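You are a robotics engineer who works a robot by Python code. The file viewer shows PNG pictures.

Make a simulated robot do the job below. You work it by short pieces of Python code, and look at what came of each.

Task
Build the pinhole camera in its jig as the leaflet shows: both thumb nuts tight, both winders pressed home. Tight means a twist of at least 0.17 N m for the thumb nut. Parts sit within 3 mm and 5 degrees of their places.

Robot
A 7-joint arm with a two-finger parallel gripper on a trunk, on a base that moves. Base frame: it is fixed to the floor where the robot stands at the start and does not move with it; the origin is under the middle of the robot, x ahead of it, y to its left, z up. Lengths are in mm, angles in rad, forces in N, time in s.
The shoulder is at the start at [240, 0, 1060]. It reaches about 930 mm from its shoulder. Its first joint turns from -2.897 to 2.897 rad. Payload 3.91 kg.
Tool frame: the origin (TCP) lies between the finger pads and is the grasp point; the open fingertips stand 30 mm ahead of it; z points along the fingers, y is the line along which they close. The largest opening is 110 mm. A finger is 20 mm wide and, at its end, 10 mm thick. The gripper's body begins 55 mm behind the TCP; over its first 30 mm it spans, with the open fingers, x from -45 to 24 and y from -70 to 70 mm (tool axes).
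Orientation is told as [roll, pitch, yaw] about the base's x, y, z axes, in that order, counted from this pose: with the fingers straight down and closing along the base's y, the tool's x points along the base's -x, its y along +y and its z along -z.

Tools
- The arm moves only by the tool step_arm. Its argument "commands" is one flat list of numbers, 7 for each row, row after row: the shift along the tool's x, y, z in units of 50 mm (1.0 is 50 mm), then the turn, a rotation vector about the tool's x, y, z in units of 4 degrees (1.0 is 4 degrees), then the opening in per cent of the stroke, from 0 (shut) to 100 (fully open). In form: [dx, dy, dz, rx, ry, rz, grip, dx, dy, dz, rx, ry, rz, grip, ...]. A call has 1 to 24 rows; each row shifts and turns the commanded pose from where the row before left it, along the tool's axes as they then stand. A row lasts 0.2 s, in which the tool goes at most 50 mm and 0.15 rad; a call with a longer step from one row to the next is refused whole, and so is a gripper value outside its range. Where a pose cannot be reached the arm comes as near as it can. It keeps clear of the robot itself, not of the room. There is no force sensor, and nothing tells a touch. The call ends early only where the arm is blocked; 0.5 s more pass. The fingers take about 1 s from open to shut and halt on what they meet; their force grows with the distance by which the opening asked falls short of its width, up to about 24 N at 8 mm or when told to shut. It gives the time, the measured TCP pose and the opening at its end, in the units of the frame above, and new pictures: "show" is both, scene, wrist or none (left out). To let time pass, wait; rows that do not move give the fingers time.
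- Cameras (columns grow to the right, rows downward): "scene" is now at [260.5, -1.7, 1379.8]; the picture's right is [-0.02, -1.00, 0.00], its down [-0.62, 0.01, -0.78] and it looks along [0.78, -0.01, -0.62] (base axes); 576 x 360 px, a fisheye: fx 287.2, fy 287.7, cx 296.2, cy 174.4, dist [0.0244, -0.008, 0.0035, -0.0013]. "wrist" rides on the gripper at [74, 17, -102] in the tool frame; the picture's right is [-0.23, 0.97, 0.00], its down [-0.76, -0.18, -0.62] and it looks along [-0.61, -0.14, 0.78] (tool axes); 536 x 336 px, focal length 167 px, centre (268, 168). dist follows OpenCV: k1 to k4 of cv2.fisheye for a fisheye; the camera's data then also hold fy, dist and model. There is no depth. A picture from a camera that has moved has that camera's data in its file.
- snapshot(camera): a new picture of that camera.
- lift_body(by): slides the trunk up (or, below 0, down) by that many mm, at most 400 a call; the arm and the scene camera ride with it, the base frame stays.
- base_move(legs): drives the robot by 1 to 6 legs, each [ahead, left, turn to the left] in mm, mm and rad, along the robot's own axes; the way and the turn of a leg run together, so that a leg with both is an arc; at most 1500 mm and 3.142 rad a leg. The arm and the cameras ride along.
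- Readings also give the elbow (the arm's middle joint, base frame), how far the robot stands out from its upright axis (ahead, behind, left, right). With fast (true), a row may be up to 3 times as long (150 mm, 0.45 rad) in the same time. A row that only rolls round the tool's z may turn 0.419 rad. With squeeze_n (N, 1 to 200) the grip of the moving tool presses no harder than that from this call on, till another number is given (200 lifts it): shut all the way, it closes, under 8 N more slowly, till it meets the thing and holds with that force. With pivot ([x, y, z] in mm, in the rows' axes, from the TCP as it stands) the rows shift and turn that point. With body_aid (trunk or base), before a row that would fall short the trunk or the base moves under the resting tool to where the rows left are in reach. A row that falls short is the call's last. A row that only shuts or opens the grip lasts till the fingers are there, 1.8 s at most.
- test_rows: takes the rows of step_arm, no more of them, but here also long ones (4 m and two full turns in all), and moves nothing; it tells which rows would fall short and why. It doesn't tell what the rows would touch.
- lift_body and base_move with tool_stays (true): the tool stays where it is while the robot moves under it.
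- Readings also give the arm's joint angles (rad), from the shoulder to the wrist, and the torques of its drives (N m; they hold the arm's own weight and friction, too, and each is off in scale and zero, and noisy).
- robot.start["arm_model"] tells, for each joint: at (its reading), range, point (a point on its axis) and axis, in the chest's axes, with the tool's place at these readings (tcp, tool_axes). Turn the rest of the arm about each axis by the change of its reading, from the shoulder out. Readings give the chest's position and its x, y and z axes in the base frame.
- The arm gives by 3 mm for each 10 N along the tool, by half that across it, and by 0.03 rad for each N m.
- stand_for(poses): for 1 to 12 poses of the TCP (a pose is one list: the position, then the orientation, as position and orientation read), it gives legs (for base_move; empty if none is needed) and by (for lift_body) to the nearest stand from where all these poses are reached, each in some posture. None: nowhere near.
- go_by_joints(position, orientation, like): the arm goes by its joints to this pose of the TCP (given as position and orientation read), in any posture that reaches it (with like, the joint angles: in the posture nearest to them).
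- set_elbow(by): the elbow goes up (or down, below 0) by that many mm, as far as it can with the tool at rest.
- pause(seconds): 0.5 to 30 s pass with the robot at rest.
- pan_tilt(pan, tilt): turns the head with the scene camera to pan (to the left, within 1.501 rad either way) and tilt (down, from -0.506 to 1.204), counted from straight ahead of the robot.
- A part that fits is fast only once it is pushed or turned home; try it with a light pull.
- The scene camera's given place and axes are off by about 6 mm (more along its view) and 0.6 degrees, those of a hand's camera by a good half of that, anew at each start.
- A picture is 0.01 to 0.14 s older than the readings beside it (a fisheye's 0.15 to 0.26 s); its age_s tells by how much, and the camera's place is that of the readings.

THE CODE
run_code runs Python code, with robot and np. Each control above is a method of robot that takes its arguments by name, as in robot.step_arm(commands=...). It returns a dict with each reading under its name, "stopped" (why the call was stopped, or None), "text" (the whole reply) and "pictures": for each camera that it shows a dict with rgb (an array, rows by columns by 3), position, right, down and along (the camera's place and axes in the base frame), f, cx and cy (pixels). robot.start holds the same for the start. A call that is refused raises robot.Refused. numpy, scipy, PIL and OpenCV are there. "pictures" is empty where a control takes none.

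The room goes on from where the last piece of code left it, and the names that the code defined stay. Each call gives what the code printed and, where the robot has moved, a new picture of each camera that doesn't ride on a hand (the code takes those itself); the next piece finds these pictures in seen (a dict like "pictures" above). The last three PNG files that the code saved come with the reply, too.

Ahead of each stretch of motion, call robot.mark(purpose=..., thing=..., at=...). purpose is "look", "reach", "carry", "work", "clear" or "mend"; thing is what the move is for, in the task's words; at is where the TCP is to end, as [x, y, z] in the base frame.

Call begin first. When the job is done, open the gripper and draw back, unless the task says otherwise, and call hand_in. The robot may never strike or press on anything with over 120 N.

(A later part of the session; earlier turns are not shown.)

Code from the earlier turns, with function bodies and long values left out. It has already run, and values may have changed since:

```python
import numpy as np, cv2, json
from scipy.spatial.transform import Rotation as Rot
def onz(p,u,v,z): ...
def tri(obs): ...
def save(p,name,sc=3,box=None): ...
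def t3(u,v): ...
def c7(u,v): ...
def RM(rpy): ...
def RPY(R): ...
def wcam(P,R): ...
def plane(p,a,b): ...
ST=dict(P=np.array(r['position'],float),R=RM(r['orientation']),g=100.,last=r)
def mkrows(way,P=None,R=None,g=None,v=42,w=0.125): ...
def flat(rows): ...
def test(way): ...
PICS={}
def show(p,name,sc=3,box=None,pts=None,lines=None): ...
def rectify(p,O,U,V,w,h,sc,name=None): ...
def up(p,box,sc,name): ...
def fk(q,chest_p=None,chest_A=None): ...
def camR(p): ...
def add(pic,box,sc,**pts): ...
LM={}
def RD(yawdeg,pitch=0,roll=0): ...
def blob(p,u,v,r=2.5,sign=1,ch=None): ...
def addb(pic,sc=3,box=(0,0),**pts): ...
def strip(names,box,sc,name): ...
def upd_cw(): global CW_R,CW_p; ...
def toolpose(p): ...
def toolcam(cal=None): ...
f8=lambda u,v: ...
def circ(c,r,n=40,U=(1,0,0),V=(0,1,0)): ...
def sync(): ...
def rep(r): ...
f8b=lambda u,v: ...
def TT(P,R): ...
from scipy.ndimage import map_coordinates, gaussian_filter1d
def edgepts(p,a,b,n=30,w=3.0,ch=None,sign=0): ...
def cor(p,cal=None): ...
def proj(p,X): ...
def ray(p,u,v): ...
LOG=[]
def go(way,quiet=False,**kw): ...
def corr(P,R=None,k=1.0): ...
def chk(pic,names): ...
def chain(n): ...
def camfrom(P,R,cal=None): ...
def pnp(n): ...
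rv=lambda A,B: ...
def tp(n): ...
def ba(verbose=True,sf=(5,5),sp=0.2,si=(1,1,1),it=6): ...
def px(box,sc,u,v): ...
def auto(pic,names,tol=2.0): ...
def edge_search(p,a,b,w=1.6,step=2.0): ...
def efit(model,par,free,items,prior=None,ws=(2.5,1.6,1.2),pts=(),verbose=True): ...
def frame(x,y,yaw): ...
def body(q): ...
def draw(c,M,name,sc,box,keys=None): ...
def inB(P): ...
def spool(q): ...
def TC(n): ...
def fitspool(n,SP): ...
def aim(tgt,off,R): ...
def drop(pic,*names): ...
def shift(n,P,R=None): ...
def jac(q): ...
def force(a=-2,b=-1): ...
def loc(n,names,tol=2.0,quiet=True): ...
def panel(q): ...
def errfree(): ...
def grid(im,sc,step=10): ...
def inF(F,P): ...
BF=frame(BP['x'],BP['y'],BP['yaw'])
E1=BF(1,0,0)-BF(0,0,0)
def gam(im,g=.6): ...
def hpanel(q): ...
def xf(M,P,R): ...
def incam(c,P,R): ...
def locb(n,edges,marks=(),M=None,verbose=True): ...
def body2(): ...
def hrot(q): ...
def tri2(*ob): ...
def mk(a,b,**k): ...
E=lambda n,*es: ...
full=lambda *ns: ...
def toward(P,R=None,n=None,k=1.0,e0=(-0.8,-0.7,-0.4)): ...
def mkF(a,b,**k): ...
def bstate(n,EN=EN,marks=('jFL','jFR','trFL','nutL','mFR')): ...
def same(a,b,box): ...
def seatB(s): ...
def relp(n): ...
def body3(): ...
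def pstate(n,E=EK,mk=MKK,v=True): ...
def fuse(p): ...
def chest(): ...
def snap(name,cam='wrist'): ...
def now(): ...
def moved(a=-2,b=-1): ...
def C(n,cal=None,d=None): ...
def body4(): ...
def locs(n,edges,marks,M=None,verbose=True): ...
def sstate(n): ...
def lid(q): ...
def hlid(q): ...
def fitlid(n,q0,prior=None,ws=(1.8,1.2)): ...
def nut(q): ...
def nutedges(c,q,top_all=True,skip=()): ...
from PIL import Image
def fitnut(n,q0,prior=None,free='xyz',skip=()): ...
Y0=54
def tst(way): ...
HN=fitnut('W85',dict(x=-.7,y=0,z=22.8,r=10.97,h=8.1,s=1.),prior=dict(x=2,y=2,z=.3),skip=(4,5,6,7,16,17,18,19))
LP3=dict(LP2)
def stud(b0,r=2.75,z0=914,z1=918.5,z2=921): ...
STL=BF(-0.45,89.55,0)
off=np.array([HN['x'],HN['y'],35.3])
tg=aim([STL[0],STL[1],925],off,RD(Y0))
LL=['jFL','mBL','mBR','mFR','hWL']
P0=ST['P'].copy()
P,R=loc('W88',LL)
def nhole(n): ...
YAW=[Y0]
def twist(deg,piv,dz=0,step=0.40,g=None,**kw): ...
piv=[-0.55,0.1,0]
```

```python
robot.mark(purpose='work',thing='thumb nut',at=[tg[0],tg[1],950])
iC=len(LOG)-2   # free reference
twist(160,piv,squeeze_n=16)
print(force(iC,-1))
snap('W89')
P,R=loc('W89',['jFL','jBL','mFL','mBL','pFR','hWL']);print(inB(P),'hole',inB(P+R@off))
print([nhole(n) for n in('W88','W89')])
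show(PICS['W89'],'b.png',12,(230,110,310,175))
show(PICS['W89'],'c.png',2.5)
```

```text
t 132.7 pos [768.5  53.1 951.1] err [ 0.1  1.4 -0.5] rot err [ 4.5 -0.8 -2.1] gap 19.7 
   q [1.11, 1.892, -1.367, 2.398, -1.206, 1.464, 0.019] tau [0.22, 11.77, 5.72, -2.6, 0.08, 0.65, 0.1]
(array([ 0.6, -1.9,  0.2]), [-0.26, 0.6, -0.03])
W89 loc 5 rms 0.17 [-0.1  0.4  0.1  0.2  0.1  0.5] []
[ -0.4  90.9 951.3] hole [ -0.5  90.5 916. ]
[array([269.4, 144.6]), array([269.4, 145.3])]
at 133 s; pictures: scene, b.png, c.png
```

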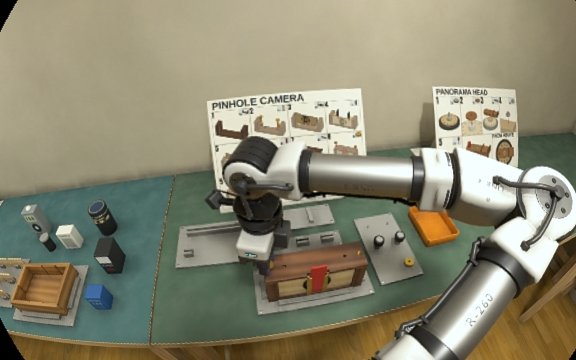

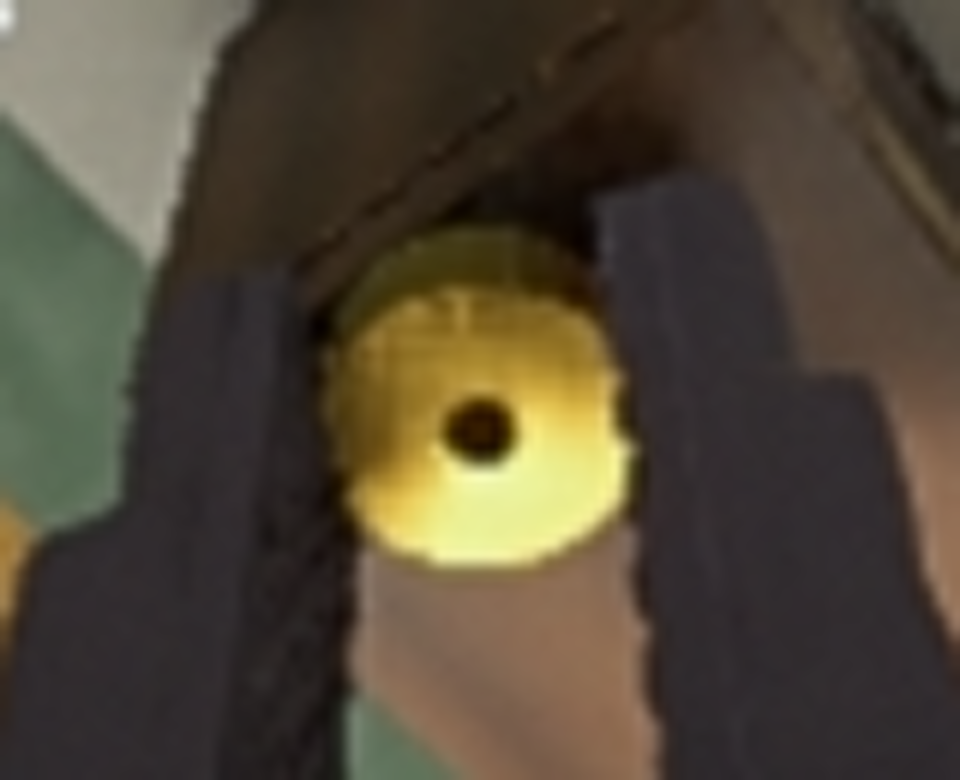

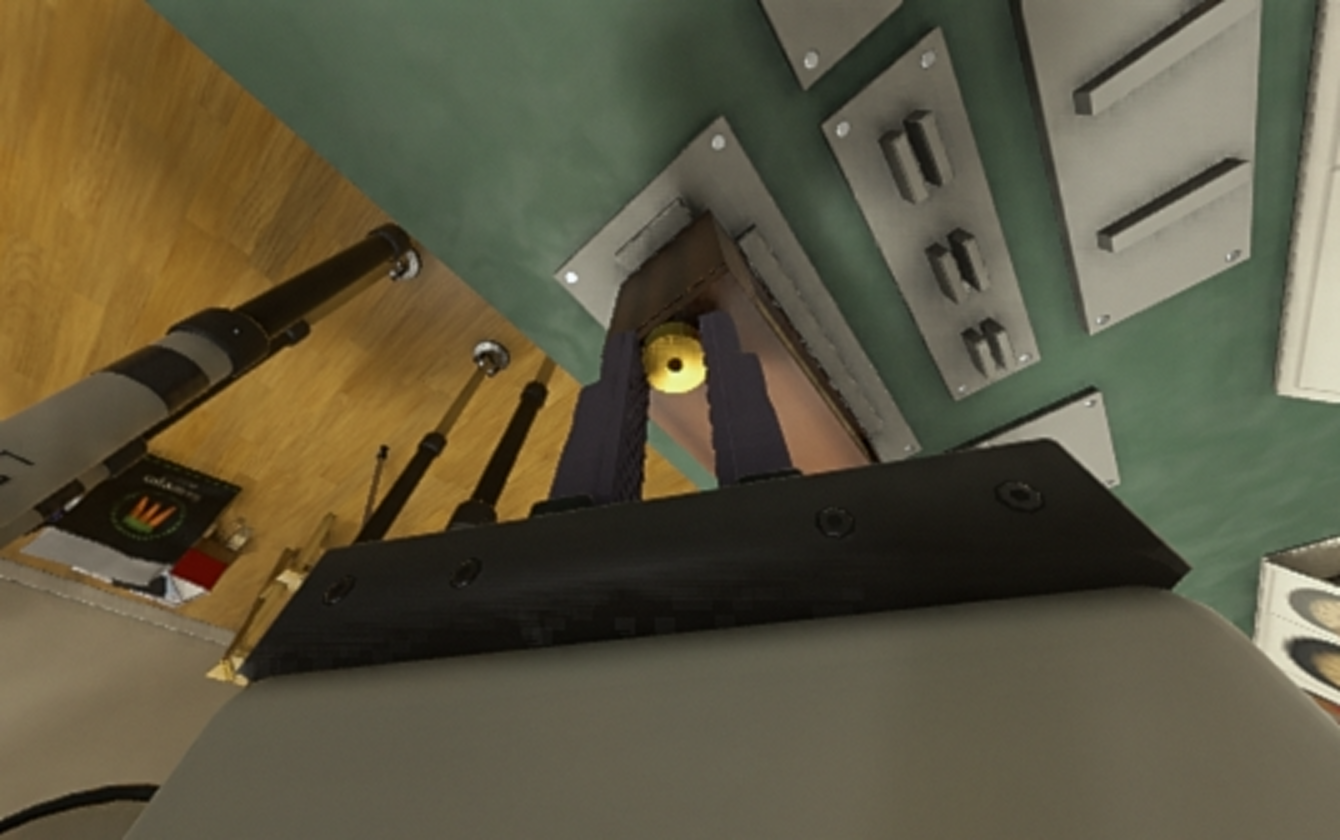

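```python
twist(155,piv,dz=0.8,test=True)
robot.mark(purpose='work',thing='thumb nut',at=[tg[0],tg[1],950])
twist(155,[-0.8,0.1,0],dz=0.8)
snap('W90')
P,R=loc('W90',['jFL','jBL','mFL','mBL','pFR','hWL','mBR','mFR']);print(inB(P),'hole',inB(P+R@off))
print([nhole(n) for n in('W88','W89','W90')])
show(PICS['W90'],'b.png',12,(230,110,310,175))
show(PICS['W90'],'c.png',2.5)
```

```text
every row is in reach
t 134.6 pos [768.   50.1 950.5] err [-0.5 -0.1 -0.3] rot err [ 2.2 -4.4 -3. ] gap 19.7 
   q [1.124, 1.904, -1.374, 2.405, -1.208, 1.449, 2.716] tau [-0.51, 10.52, 5.49, -1.35, 0.49, 0.0, 0.06]
W90 loc 4 rms 0.65 [ 0.3  0.5  1.1  0.3 -0.5  0.1] [('mFL', [0.0, 0.6]), ('mBL', [-1.0, -0.9]), ('pFR', [0.3, 1.0])]
[ -1.   88.  951.6] hole [ -0.9  88.6 916.3]
[array([269.4, 144.6]), array([269.4, 145.3]), array([269.6, 145.5])]
at 135 s; pictures: scene, b.png, c.png
```

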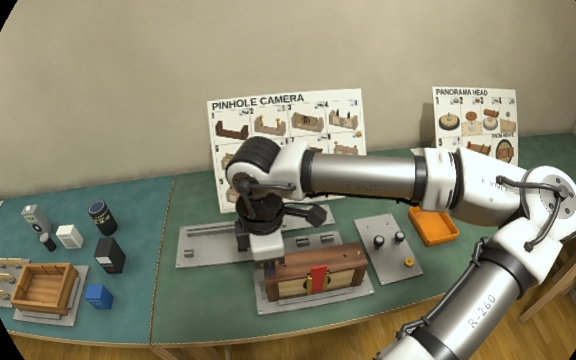

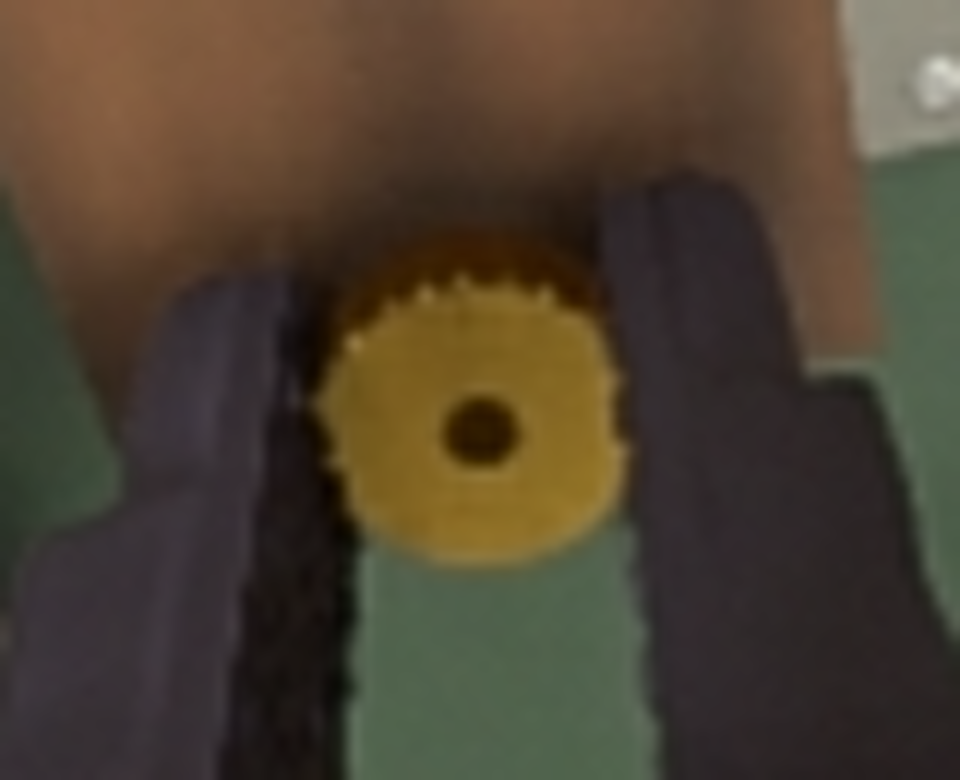

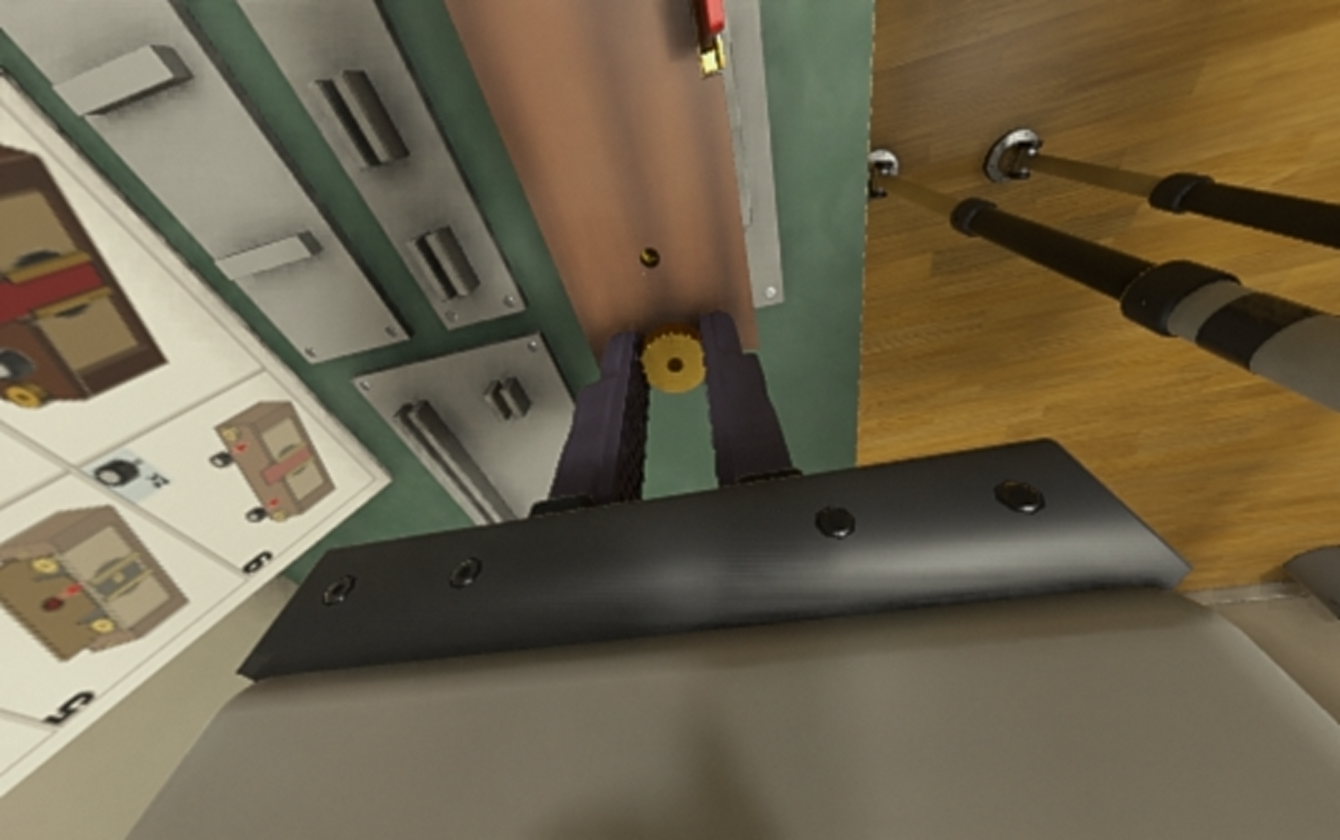

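```python
def rewind(deg,Pc,g=30):
    """open, then roll back by deg (anticlockwise) with the TCP brought to Pc"""
    a=-np.radians(deg);a1=-0.14;n=int(np.ceil(abs(a-a1)/0.415));d=ST['R'].T@(np.array(Pc)-ST['P'])/50
    rows=[[0,0,0,0,0,0,float(g)],[*d,0,0,a1/np.radians(4),float(g)]]+[[0,0,0,0,0,(a-a1)/n/np.radians(4),float(g)] for i in range(n)]
    q0=ST['last']['joint angles'];r=robot.step_arm(commands=flat(rows))
    if r['stopped']: print('STOPPED',r['text'])
    R1=ST['R']@Rot.from_rotvec([0,0,a]).as_matrix();ST.update(P=np.array(Pc,float),R=R1,g=g,last=r);YAW[0]+=deg;P,R=now()
    LOG.append(dict(cP=ST['P'].copy(),cR=R1.copy(),P=P,R=R,q=r['joint angles'],q0=q0,tau=r['joint torques'],rP=r['position'],rO=r['orientation'],t=r['clock']));rep(r);return r
print(inB(ST['P']))
robot.mark(purpose='work',thing='thumb nut',at=[STL[0],STL[1],949.5])
rewind(318,BF(-0.85,88.9,951.0))
snap('W91')
P,R=loc('W91',LL);print(inB(P))
o=R.T@(np.array([STL[0],STL[1],927.9])-P);print(o)
HN2=fitnut('W91',dict(x=o[0],y=o[1],z=o[2],r=10.97,h=8.1,s=1.),prior=dict(x=2,y=2,z=.7))
print('nut top',inB(P+R@np.array([HN2[k] for k in 'xyz'])))
draw(TC('W91'),nut(HN2),'b.png',12,(220,100,320,175))
```

```text
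[ -0.9  87.6 950.8]
t 138.5 pos [768.2  51.3 950.4] err [-0.1 -0.2 -0.6] rot err [3.8 3.1 3. ] gap 32.7 
   q [1.04, 1.602, -1.264, 2.398, -1.318, 1.751, -2.747] tau [-0.11, 11.76, 6.68, -1.68, -0.18, 0.05, 0.05]
W91 loc 4 rms 0.29 [ 0.6  0.5  0.6 -0.1  0.5  0. ] [('hWL', [-0.1, 0.8])]
[ -0.3  89.1 950.9]
[-0.2  0.4 23. ]
{'x': (0.64, 0.19), 'y': (0.56, 0.06), 'z': (20.6, 0.34)}
[('t1', 2, -0.39), ('t2', 2, -0.46), ('t3', 2, -0.35)] []
nut top [ -1.2  89.  930.3]
at 138 s; pictures: scene, b.png
```

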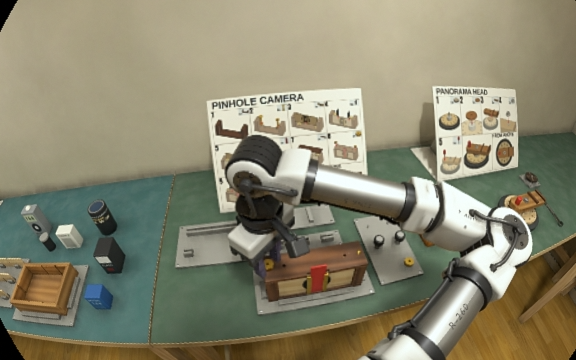

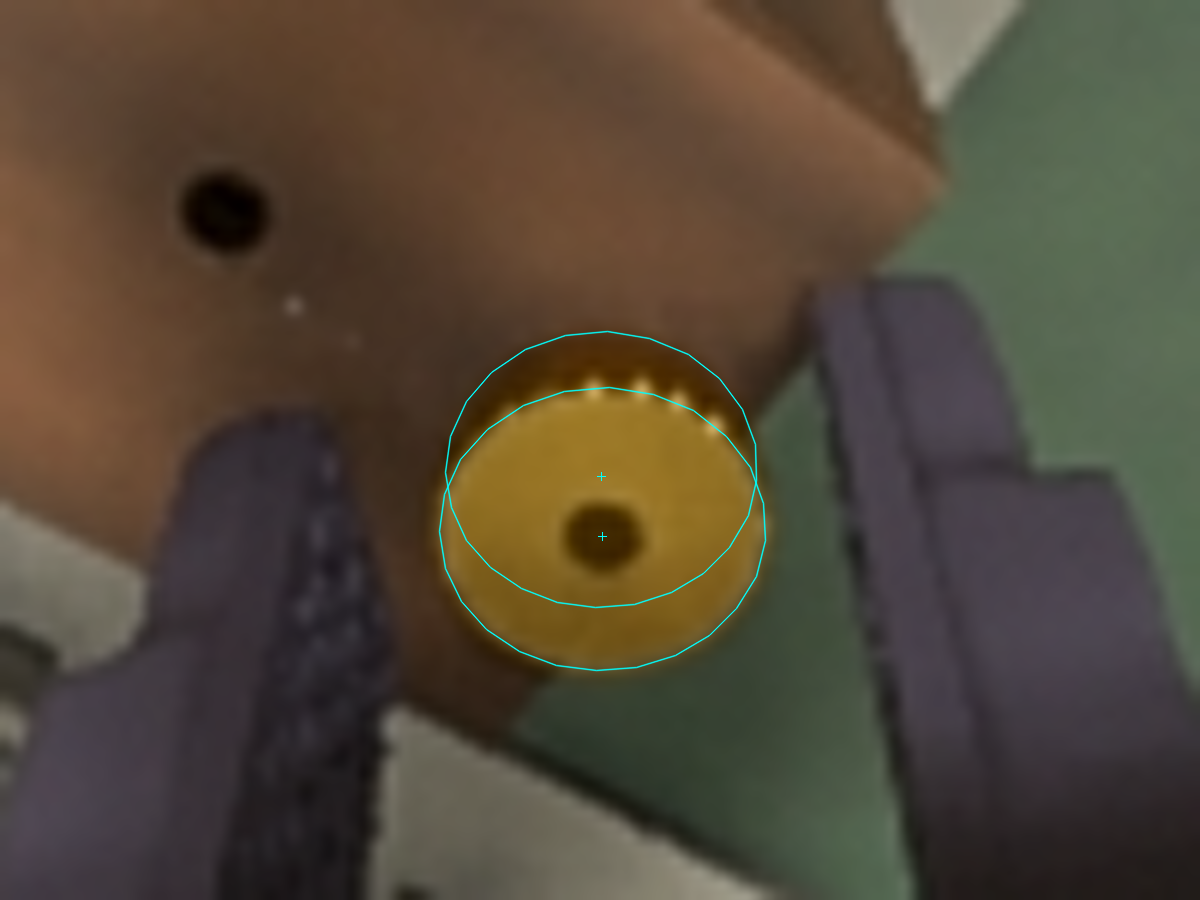

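```python
robot.mark(purpose='work',thing='thumb nut',at=[STL[0],STL[1],949.5])
go([dict(g=0,n=1)])
snap('W92');print(nhole('W92'))
twist(150,[-0.2,0.1,0],dz=0.8)
snap('W93')
P,R=loc('W93',['jFL','jBL','mFL','mBL','pFR','mBR']);print(inB(P))
print(nhole('W93'))
def tiles(ns,f='b.png',box=(240,120,300,170),sc=9):
    Image.fromarray(np.hstack([np.asarray(Image.fromarray(np.asarray(PICS[n]['rgb'])).crop(box).resize(((box[2]-box[0])*sc,(box[3]-box[1])*sc),Image.BICUBIC)) for n in ns])).save(f)
tiles(['W92','W93'])
```

```text
t 139.5 pos [768.1  51.3 950.4] err [-0.2 -0.2 -0.6] rot err [3.7 3.  3.2] gap 19.8 
   q [1.04, 1.602, -1.264, 2.398, -1.318, 1.751, -2.747] tau [-0.44, 12.46, 6.75, -1.66, -0.18, 0.01, 0.02]
[269.4 144.8]
t 141.3 pos [769.   52.1 950.6] err [0.7 0.2 0.4] rot err [ 4.7 -2.5 -0.8] gap 19.8 
   q [1.114, 1.888, -1.37, 2.402, -1.213, 1.463, -0.209] tau [-0.29, 11.44, 5.05, -2.46, -0.07, 0.48, 0.07]
W93 loc 6 rms 0.31 [-0.4  0.6  0.1  0.6  0.3  1.4] [('jBL', [-0.6, 0.4])]
[ -0.4  90.1 950.7]
[267.8 144.2]
at 141 s; pictures: scene, b.png
```

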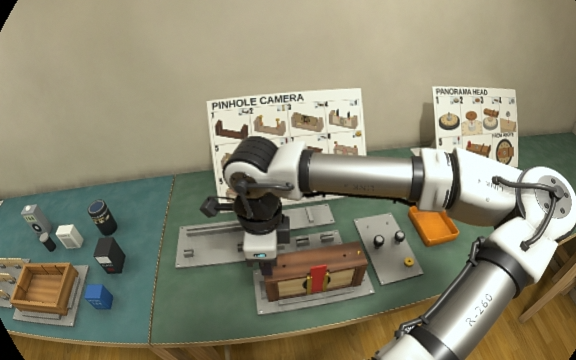

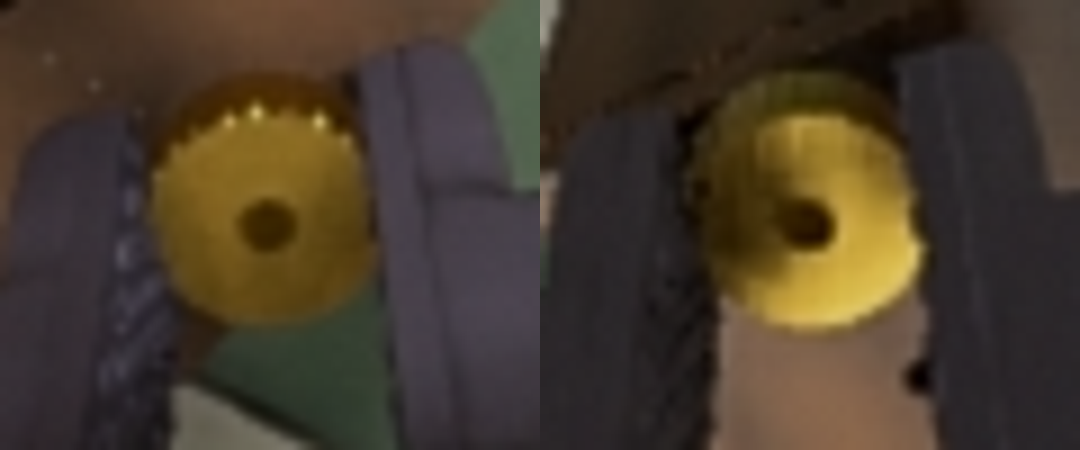

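```python
robot.mark(purpose='work',thing='thumb nut',at=[STL[0],STL[1],949.5])
twist(168,[-0.3,0.1,0],dz=0.3)
snap('W94')
for n in('W90','W94'):
    PICS[n]['d']=np.zeros(6);P,R=loc(n,['jFL','mFL','hWL']);print(inB(P),inB(PICS[n]['P0']),nhole(n),np.round(blob(PICS[n],259.5,102.5,5,-1),2))
tiles(['W90','W94'],box=(235,90,315,165),sc=8)
```

```text
t 143.4 pos [768.7  51.7 949.3] err [ 0.2  0.3 -0.6] rot err [ 0.6 -1.3 -8. ] gap 19.7 
   q [1.122, 1.932, -1.393, 2.403, -1.199, 1.419, 2.714] tau [-0.64, 10.72, 5.66, -2.46, 0.12, -0.06, 0.06]
W90 loc 2 rms 0.31 [ 0.3  0.7  0.7  0.3 -0.4  0.4] [('mFL', [-0.2, 0.6])]
[ -1.   88.2 951.2] [ -1.4  87.6 950.5] [269.6 145.5] [260.  102.9]
W94 loc 3 rms 0.45 [0.8 0.1 0.6 0.4 0.2 0.9] [('jFL', [0.6, -0.1]), ('mFL', [0.0, 0.8])]
[  0.3  89.  950. ] [ -0.4  89.  949.3] [269.2 144.7] [259.6 102.4]
at 143 s; pictures: scene, b.png
```

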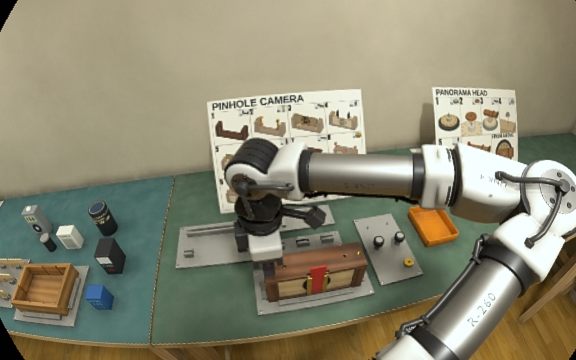

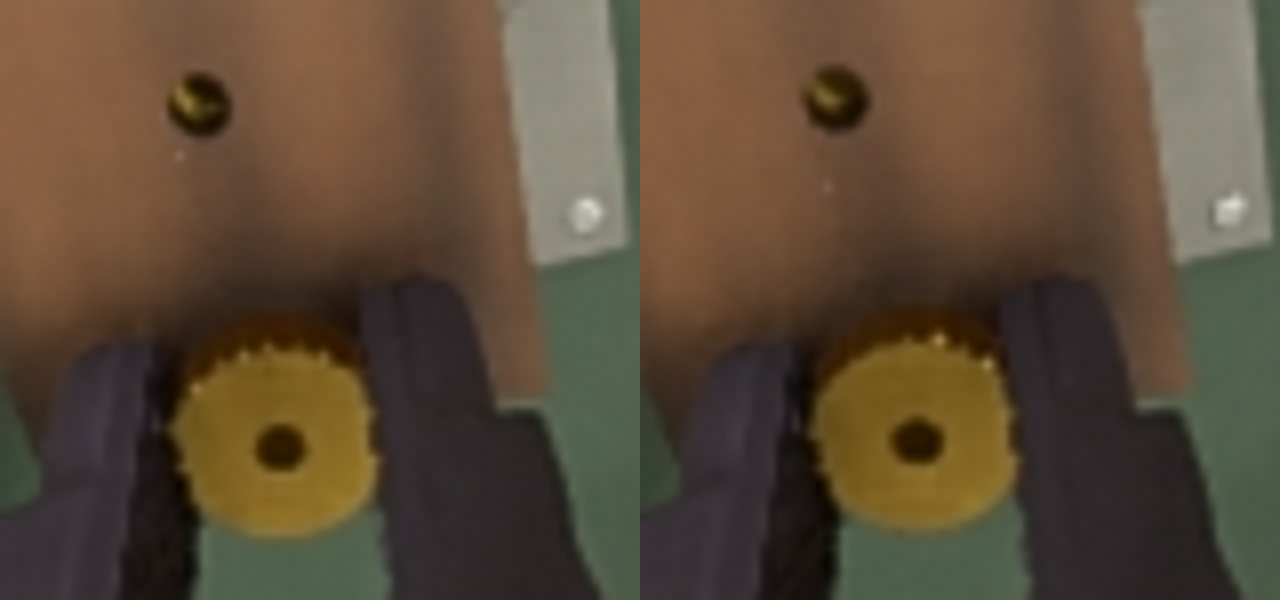

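```python
robot.mark(purpose='work',thing='thumb nut',at=[STL[0],STL[1],949])
rewind(318,BF(-0.85,89.1,949.9))
snap('W95');P,R=loc('W95',LL);print(inB(P),nhole('W95'))
go([dict(g=0,n=1)])
snap('W96');print(nhole('W96'))
twist(90,[-0.2,0.1,0],dz=0.4)
snap('W97');print(nhole('W97'))
tiles(['W95','W96','W97'],sc=7)
```

```text
t 147.3 pos [769.   52.2 948.9] err [ 0.7  0.5 -1. ] rot err [4.8 3.3 2.9] gap 32.8 
   q [1.031, 1.574, -1.265, 2.4, -1.337, 1.77, -2.74] tau [-0.74, 12.03, 6.54, -1.43, -0.2, -0.09, 0.04]
W95 loc 4 rms 0.30 [ 0.2 -0.1  0.6 -0.3  0.4 -0.2] [('mBR', [-0.3, -0.5])]
[  0.2  89.4 949.5] [269.7 144.6]
t 148.3 pos [768.9  52.3 948.9] err [ 0.7  0.6 -1. ] rot err [4.1 3.1 2.9] gap 19.9 
   q [1.031, 1.574, -1.265, 2.4, -1.337, 1.77, -2.74] tau [-0.47, 12.07, 6.56, -1.89, -0.09, 0.0, 0.02]
[269.2 144.8]
t 149.6 pos [768.3  53.1 947.8] err [ 0.2  1.1 -1.7] rot err [1.  5.2 0.6] gap 19.8 
   q [1.091, 1.82, -1.353, 2.398, -1.239, 1.532, -1.232] tau [-0.63, 12.06, 7.62, -2.43, 0.1, 0.0, 0.12]
[268.5 144.3]
at 150 s; pictures: scene, b.png
```

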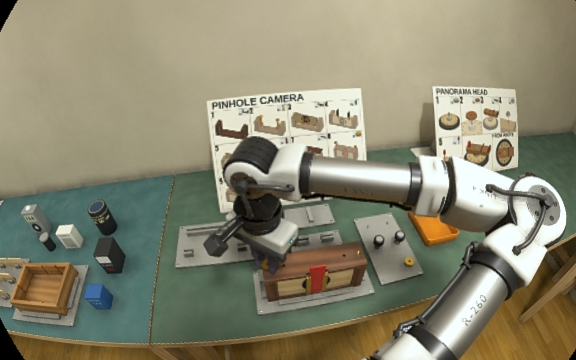

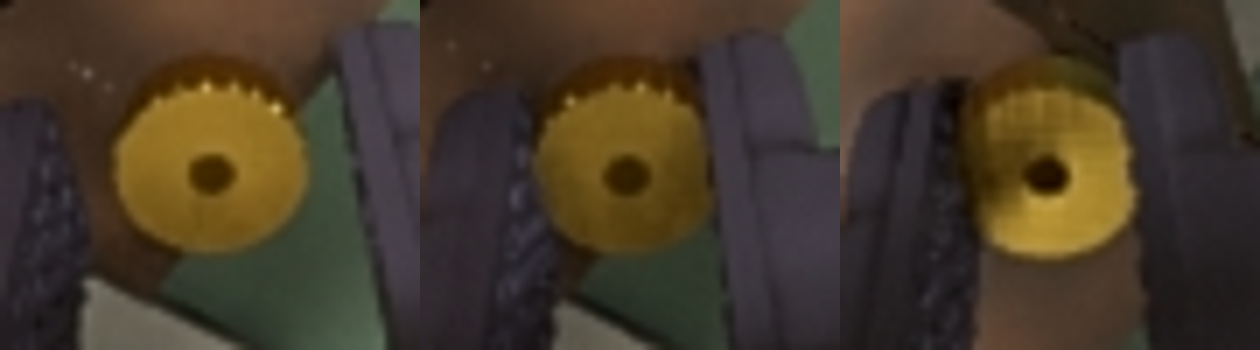

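```python
def darkc(n,u,v,r):
    im=np.asarray(PICS[n]['rgb']).astype(float)[...,0]
    for it in range(6):
        g=np.arange(-r-1.5,r+1.51,.1);U,V=np.meshgrid(u+g,v+g);z=map_coordinates(im,[V,U],order=1);d=np.hypot(U-u,V-v)
        ring=(d>r)&(d<r+1.3);A=np.c_[np.ones(ring.sum()),(U-u)[ring],(V-v)[ring]];k=np.linalg.lstsq(A,z[ring],rcond=None)[0];bg=k[0]+k[1]*(U-u)+k[2]*(V-v)
        t=z/bg;lo=np.percentile(t[d<r*.6],75);w=np.clip((1-t)/(1-lo)*2-.5,0,1)*(d<r);u,v=(w*U).sum()/w.sum(),(w*V).sum()/w.sum()
    return np.array([u,v])
def nutz(n,hole='hWL',ax=None):
    c=C(n);q=proj(c,LM[hole]);h=darkc(n,*q,5);m=darkc(n,269.4,144.6,4.3)
    sh=onz(c,*h,914.0)-LM[hole];A=np.array([ax[0],ax[1],0])+sh*[1,1,0]
    zs=np.arange(920,940,.02);e=np.linalg.norm(proj(c,np.c_[np.full_like(zs,A[0]),np.full_like(zs,A[1]),zs])-m,axis=1);i=e.argmin()
    print(n,'hole',np.round(h,2),'nut',np.round(m,2),'z %.2f miss %.2f'%(zs[i],e[i]),'shift',np.round(sh[:2],2).tolist(),'TCPz %.1f'%PICS[n]['P0'][2]);return zs[i]
for n in('W87','W88','W90','W91','W92','W94','W95','W96'): nutz(n,'hWL',STL)
```

```text
W87 hole [237.9 118.3] nut [269.4 144.5] z 932.06 miss 0.34 shift [0.02, 0.03] TCPz 953.2
W88 hole [237.6 118.9] nut [269.4 144.5] z 930.80 miss 0.16 shift [0.0, 0.04] TCPz 951.8
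W90 hole [259.9 103. ] nut [269.6 145.6] z 929.38 miss 1.09 shift [-1.33, -0.02] TCPz 950.5
W91 hole [238.3 117.3] nut [269.8 144.3] z 930.20 miss 0.05 shift [-0.51, -0.41] TCPz 950.4
W92 hole [238.  117.7] nut [269.3 144.7] z 929.94 miss 0.29 shift [-0.98, -0.92] TCPz 950.4
W94 hole [259.4 102.2] nut [269.2 144.7] z 928.64 miss 1.26 shift [-0.13, -0.12] TCPz 949.3
W95 hole [238.  117.6] nut [269.8 144.5] z 929.48 miss 0.03 shift [-0.3, -0.23] TCPz 948.9
W96 hole [237.4 117.9] nut [269.1 144.7] z 929.24 miss 0.19 shift [-0.31, -0.36] TCPz 948.9
at 150 s; pictures: none, as the robot has not moved
```

```python
robot.mark(purpose='work',thing='thumb nut',at=[STL[0],STL[1],949])
r=twist(114,[-0.2,0.1,0],dz=0.1)
snap('W98')
if r['joint torques'][6]<0.2:
    r=twist(114,[-0.2,0.1,0],dz=0.2)
    snap('W99');PICS['W99']['d']=np.zeros(6);loc('W99',['jFL','mFL','hWL']);nutz('W99','hWL',STL)
tiles([n for n in['W98','W99'] if n in PICS],sc=9)
```

```text
t 151.6 pos [768.1  52.2 948.3] err [-0.3  0.1 -1.1] rot err [ 3.9  1.2 -4.7] gap 19.8 
   q [1.115, 1.913, -1.386, 2.402, -1.204, 1.436, 0.73] tau [-0.72, 11.04, 7.34, -3.52, -0.08, -0.06, -0.04]
t 153.1 pos [769.1  51.7 948.7] err [ 0.7  0.  -0.5] rot err [ 2.4 -0.5  1.1] gap 19.9 
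   q [1.122, 1.946, -1.401, 2.402, -1.196, 1.403, 2.7] tau [-0.06, 10.58, 6.99, -3.31, -0.08, 0.2, 0.02]
W99 loc 2 rms 0.22 [0.5 0.4 0.5 0.1 0.3 0.2] []
W99 hole [259.6 102. ] nut [269.1 144.7] z 928.42 miss 1.43 shift [-0.08, -0.12] TCPz 948.7
at 153 s; pictures: scene, b.png
```

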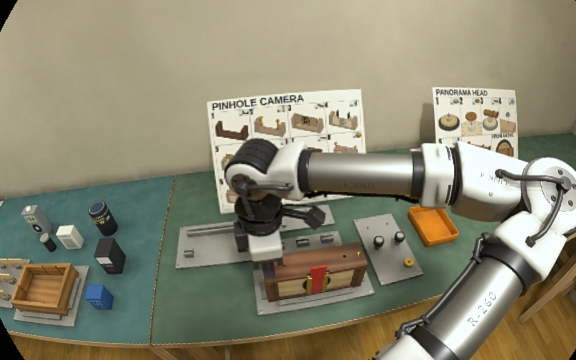

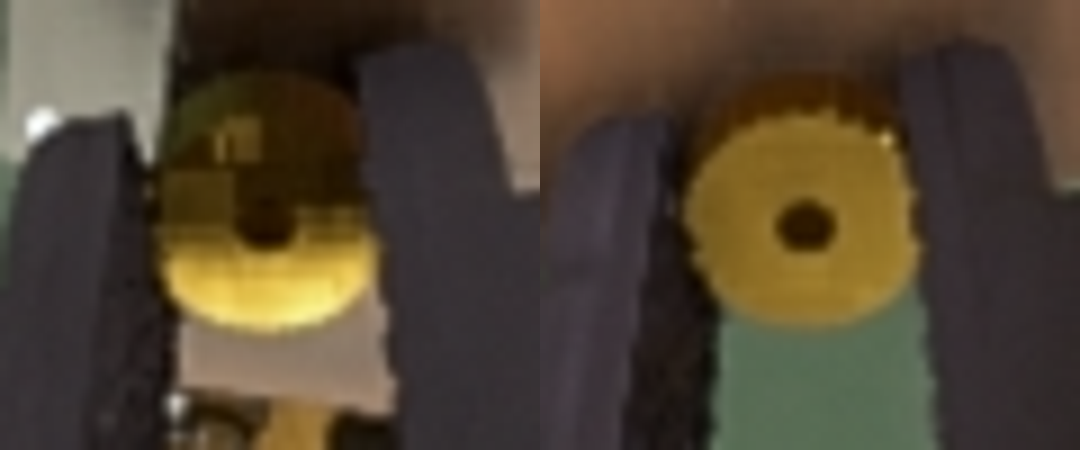

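```python
def rim(n,rs=np.arange(9.5,12.6,.15),zs=None):
    tc=TC(n);m=darkc(n,269.4,144.6,4.3) if n not in('W89','W93','W97','W98') else np.array(HC.get(n,(269.3,144.6)))
    c0=onz(tc,*m,22.3);im=np.asarray(PICS[n]['rgb']).astype(float).mean(2);th=np.radians(np.arange(-180,180,.5))
    X=c0+np.stack([rs[:,None]*np.cos(th),rs[:,None]*np.sin(th),0*rs[:,None]*th],-1)
    uv=proj(tc,X.reshape(-1,3)).reshape(len(rs),len(th),2);return th,map_coordinates(im,[uv[...,1],uv[...,0]],order=3)
HC={'W89':(269.6,145.4),'W93':(269.4,144.6),'W97':(269.3,144.5),'W98':(269.3,144.6)}
ns=['W84','W85','W86','W87','W88','W89','W90','W91','W92','W93','W94','W95','W96','W97','W98','W99']
rows=[];PH={}
for n in ns:
    th,z=rim(n);rows.append(np.repeat(np.clip(z[:,200:520]*1.4,0,255),2,0));rows.append(np.zeros((4,320)))
    pr=z[7:16].mean(0);pr=pr-gaussian_filter1d(pr,14,mode='wrap');w=np.exp(-(th/np.radians(48))**4)
    S={N:(w*pr*np.exp(1j*N*th)).sum()/w.sum() for N in range(16,41)};Nb=max(S,key=lambda N:abs(S[N]))
    PH[n]=S;print(n,'best N',Nb,'amp %.1f'%abs(S[Nb]),'N24 amp %.1f phase %.1f deg'%(abs(S[24]),np.degrees(np.angle(S[24]))/24))
Image.fromarray(np.vstack(rows).astype(np.uint8)).resize((1280,46*len(ns)*3//2),Image.BICUBIC).save('b.png')
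```

```text
W84 best N 25 amp 3.9 N24 amp 3.9 phase -6.0 deg
W85 best N 25 amp 8.8 N24 amp 7.2 phase 7.2 deg
W86 best N 25 amp 8.8 N24 amp 7.4 phase 7.1 deg
W87 best N 25 amp 9.3 N24 amp 7.7 phase 7.2 deg
W88 best N 25 amp 8.6 N24 amp 7.6 phase 7.2 deg
W89 best N 21 amp 2.2 N24 amp 0.7 phase 4.9 deg
W90 best N 25 amp 5.6 N24 amp 5.0 phase -7.4 deg
W91 best N 24 amp 9.2 N24 amp 9.2 phase -5.5 deg
W92 best N 25 amp 9.8 N24 amp 8.1 phase -6.9 deg
W93 best N 21 amp 1.5 N24 amp 0.9 phase -5.9 deg
W94 best N 25 amp 4.5 N24 amp 4.3 phase 7.4 deg
W95 best N 24 amp 8.0 N24 amp 8.0 phase -5.4 deg
W96 best N 25 amp 5.1 N24 amp 4.7 phase 7.2 deg
W97 best N 24 amp 2.7 N24 amp 2.7 phase 6.0 deg
W98 best N 29 amp 0.7 N24 amp 0.4 phase 1.9 deg
W99 best N 25 amp 3.6 N24 amp 3.4 phase 7.2 deg
at 153 s; pictures: b.png
```

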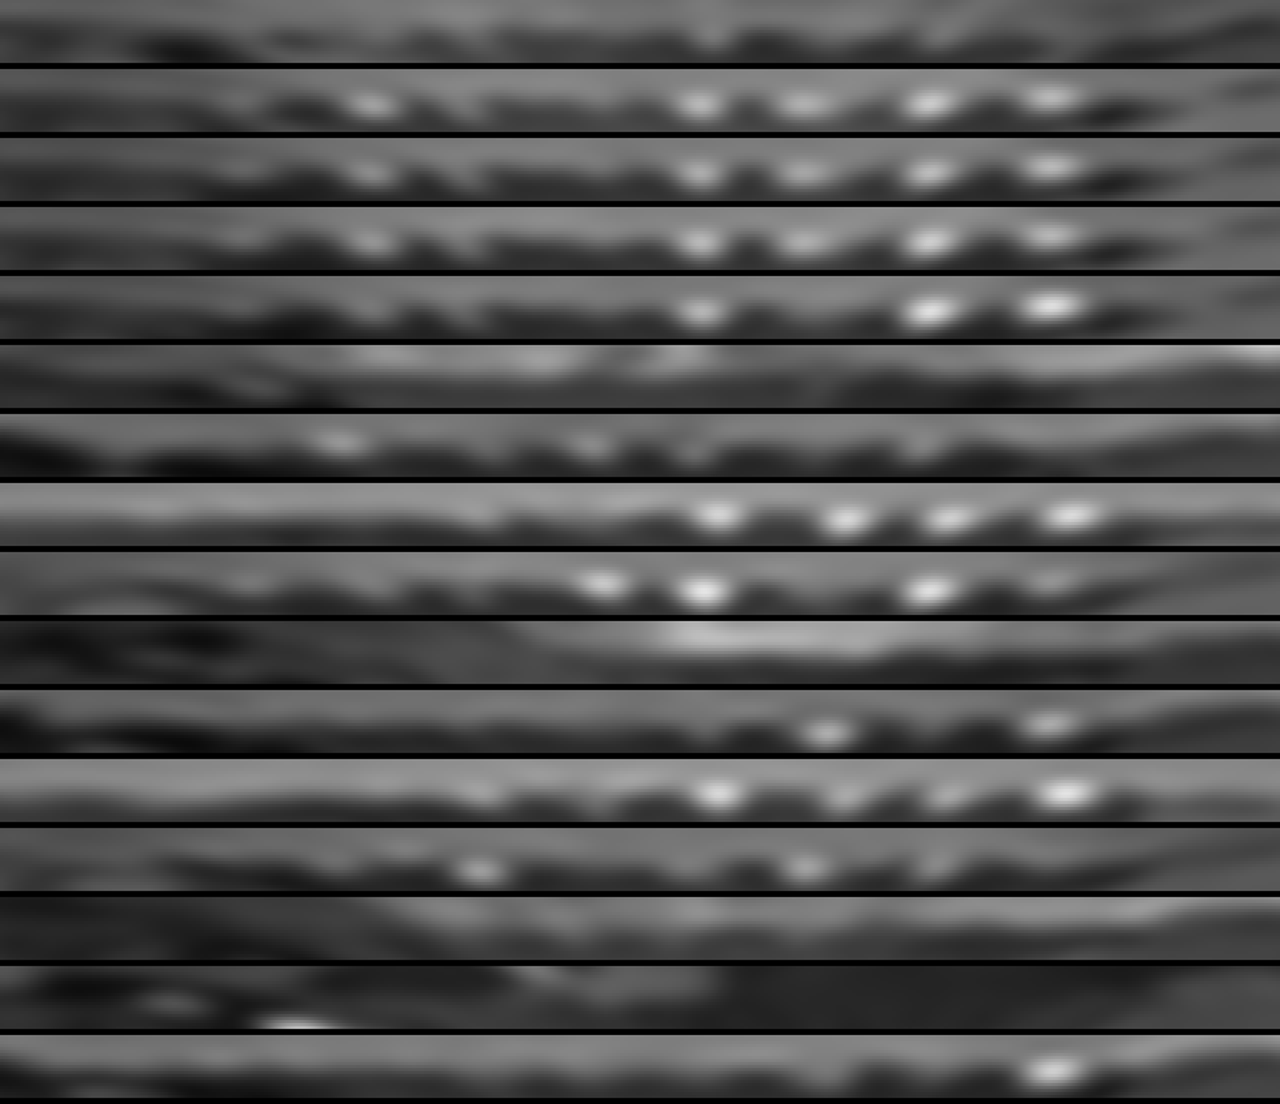

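```python
def phase(n):
    th,z=rim(n);pr=z[7:16].mean(0);pr=pr-gaussian_filter1d(pr,14,mode='wrap');w=np.exp(-(th/np.radians(48))**4);S=(w*pr*np.exp(24j*th)).sum()/w.sum();return round(abs(S),1),round(np.degrees(np.angle(S))/24%15,1)
robot.mark(purpose='work',thing='thumb nut',at=[STL[0],STL[1],948.5])
rewind(322,BF(-0.95,89.0,949.2))
snap('W100');P,R=loc('W100',LL);print(inB(P));nutz('W100','hWL',STL);print(phase('W100'))
go([dict(g=0,n=1)])
snap('W101');nutz('W101','hWL',STL);print(phase('W101'))
r=twist(68,[-0.2,0.1,0],dz=0.1)
snap('W102');print(phase('W102'))
tiles(['W100','W101','W102'],sc=7)
```

```text
t 157.9 pos [767.9  53.1 947.4] err [-0.2  1.6 -1.8] rot err [2.9 1.4 3.1] gap 32.8 
   q [1.031, 1.573, -1.286, 2.407, -1.354, 1.756, -2.806] tau [-0.29, 11.72, 6.55, -1.43, -0.16, -0.05, 0.05]
W100 loc 5 rms 0.35 [ 0.6  0.6  0.6  0.3 -0.2  0.6] [('mBL', [-0.1, 1.0])]
[ -0.2  91.1 948. ]
W100 hole [237.2 115.6] nut [267.8 144.6] z 929.06 miss 0.27 shift [-0.21, -0.05] TCPz 947.4
(np.float64(7.0), np.float64(13.7))
t 159.1 pos [768.1  53.1 947.4] err [-0.   1.5 -1.8] rot err [2.9 1.3 3.9] gap 20.2 
   q [1.031, 1.573, -1.286, 2.407, -1.354, 1.756, -2.808] tau [-0.54, 12.27, 6.61, -1.75, -0.04, -0.01, 0.01]
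W101 hole [238.2 115.3] nut [268.9 144.3] z 928.60 miss 0.37 shift [-1.63, -0.36] TCPz 947.4
(np.float64(4.7), np.float64(14.6))
t 160.8 pos [768.7  52.8 948.7] err [ 0.8  1.1 -0.4] rot err [ 4.  -0.8  2. ] gap 19.7 
   q [1.066, 1.691, -1.328, 2.407, -1.311, 1.639, -1.651] tau [-0.39, 11.86, 7.94, -2.35, -0.06, -0.16, -0.03]
(np.float64(3.5), np.float64(9.2))
at 161 s; pictures: scene, b.png
```

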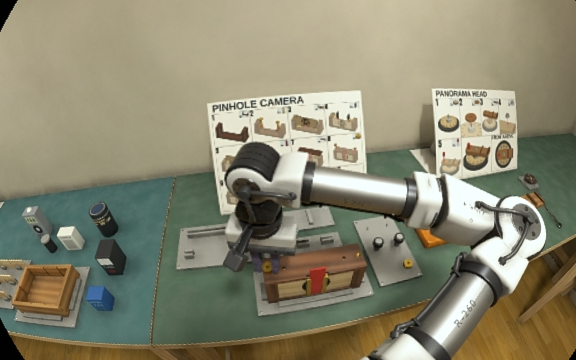

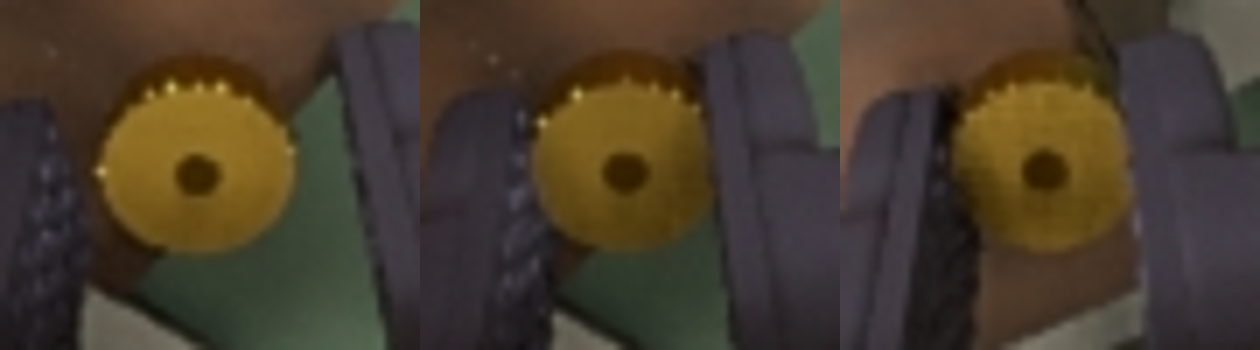

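```python
robot.mark(purpose='work',thing='thumb nut',at=[STL[0],STL[1],948.5])
ns=[]
for i in range(3):
    r=twist(82.5,[0.2,0.,0],dz=0.1)
    n='W10%d'%(3+i);snap(n);ns.append(n);print(YAW,phase(n),r['opening'] if 'opening' in r else '')
    if r['joint torques'][6]>0.19 or r['stopped']: break
tiles(ns,sc=7)
```

```text
t 162.1 pos [768.3  51.7 948.1] err [ 0.5  0.1 -0.9] rot err [ 0.2  0.5 -3.3] gap 19.7 
   q [1.105, 1.873, -1.391, 2.407, -1.237, 1.464, -0.258] tau [-1.14, 11.15, 8.09, -2.67, 0.33, -0.59, 0.04]
[-89.5] (np.float64(0.8), np.float64(6.1)) 
t 163.3 pos [768.1  52.1 948.5] err [ 0.6  0.4 -0.4] rot err [1.9 0.2 0.2] gap 19.7 
   q [1.107, 1.885, -1.401, 2.41, -1.236, 1.447, 1.176] tau [-0.36, 10.95, 7.52, -2.6, -0.04, -0.2, 0.0]
[-172.0] (np.float64(0.6), np.float64(8.6)) 
t 164.6 pos [767.6  52.9 948.4] err [-0.1  1.  -0.4] rot err [3.7 1.2 1.7] gap 19.7 
   q [1.11, 1.904, -1.403, 2.409, -1.223, 1.431, 2.608] tau [-0.16, 11.49, 7.53, -3.36, -0.06, -0.05, 0.05]
[-254.5] (np.float64(4.0), np.float64(7.5))
at 165 s; pictures: scene, b.png
```

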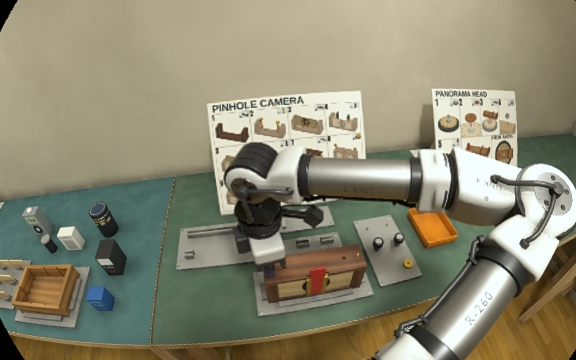

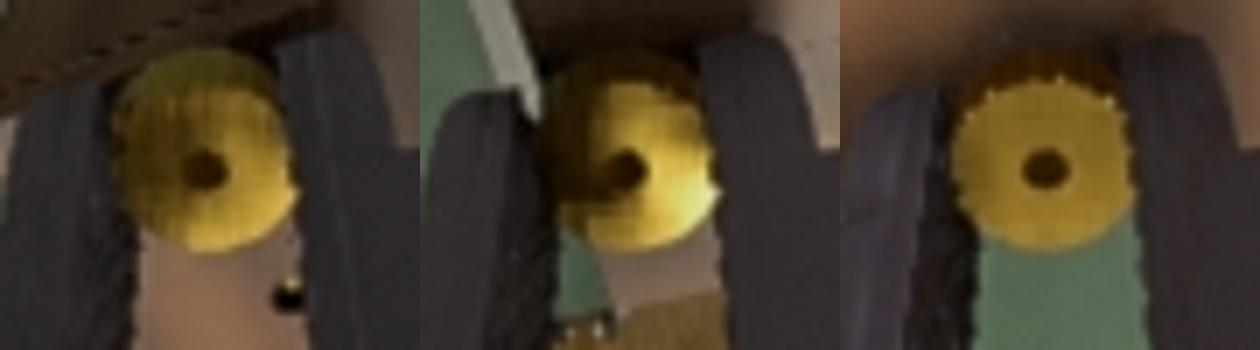

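```python
PICS['W105']['d']=np.zeros(6);loc('W105',['jFL','mFL','hWL']);nutz('W105','hWL',STL)
# lid corner (front-left) and edges as a second reference
def lidfit(n,items,q0=None):
    c=C(n);return efit(lid,q0 or LP4,['x','y','yaw'],[(c,*e) for e in items],prior=dict(yaw=.25,x=3,y=3),ws=(1.6,1.1),verbose=False)
LP4=dict(LP3);o=BF(0.5,-0.7,0);LP4.update(x=o[0],y=o[1])
for n in('W90','W94','W99','W105'):
    q=lidfit(n,[('back',.06,.5),('front',.01,.3),('left',.03,.09)]);c=C(n);M=lid(q);m=darkc(n,269.4,144.6,4.3)
    h=onz(c,*darkc(n,*proj(c,M['WL']),5),914)
    A=M['SL'];zs=np.arange(920,940,.02);e=np.linalg.norm(proj(c,np.c_[np.full_like(zs,A[0]),np.full_like(zs,A[1]),zs])-m,axis=1)
    print(n,inB(A),'hole-SL',np.round(inB(h)-inB(A),2).tolist(),'z',zs[e.argmin()].round(2),e.min().round(2))
draw(C('W105'),lid(q),'b.png',8,(215,70,325,175))
snap('S105','scene');show(PICS['S105'],'a.png',14,(245,235,305,295))
```

```text
W105 loc 1 rms 0.08 [ 0.1  0.4  0.1  0.2 -0.  -0.1] []
W105 hole [263.6 100.1] nut [268.9 143.7] z 927.56 miss 1.24 shift [-1.58, 0.19] TCPz 948.4
W90 [ -0.5  90.6 914. ] hole-SL [-0.16, -31.27, 0.0] z 927.6 0.22
W94 [  0.6  90.7 914. ] hole-SL [-0.07, -31.69, 0.0] z 926.18 0.16
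W99 [  0.7  90.5 914. ] hole-SL [-0.11, -31.46, 0.0] z 926.36 0.19
W105 [ -0.7  88.3 914. ] hole-SL [-0.14, -28.77, 0.0] z 930.12 0.6
at 165 s; pictures: b.png, a.png
```

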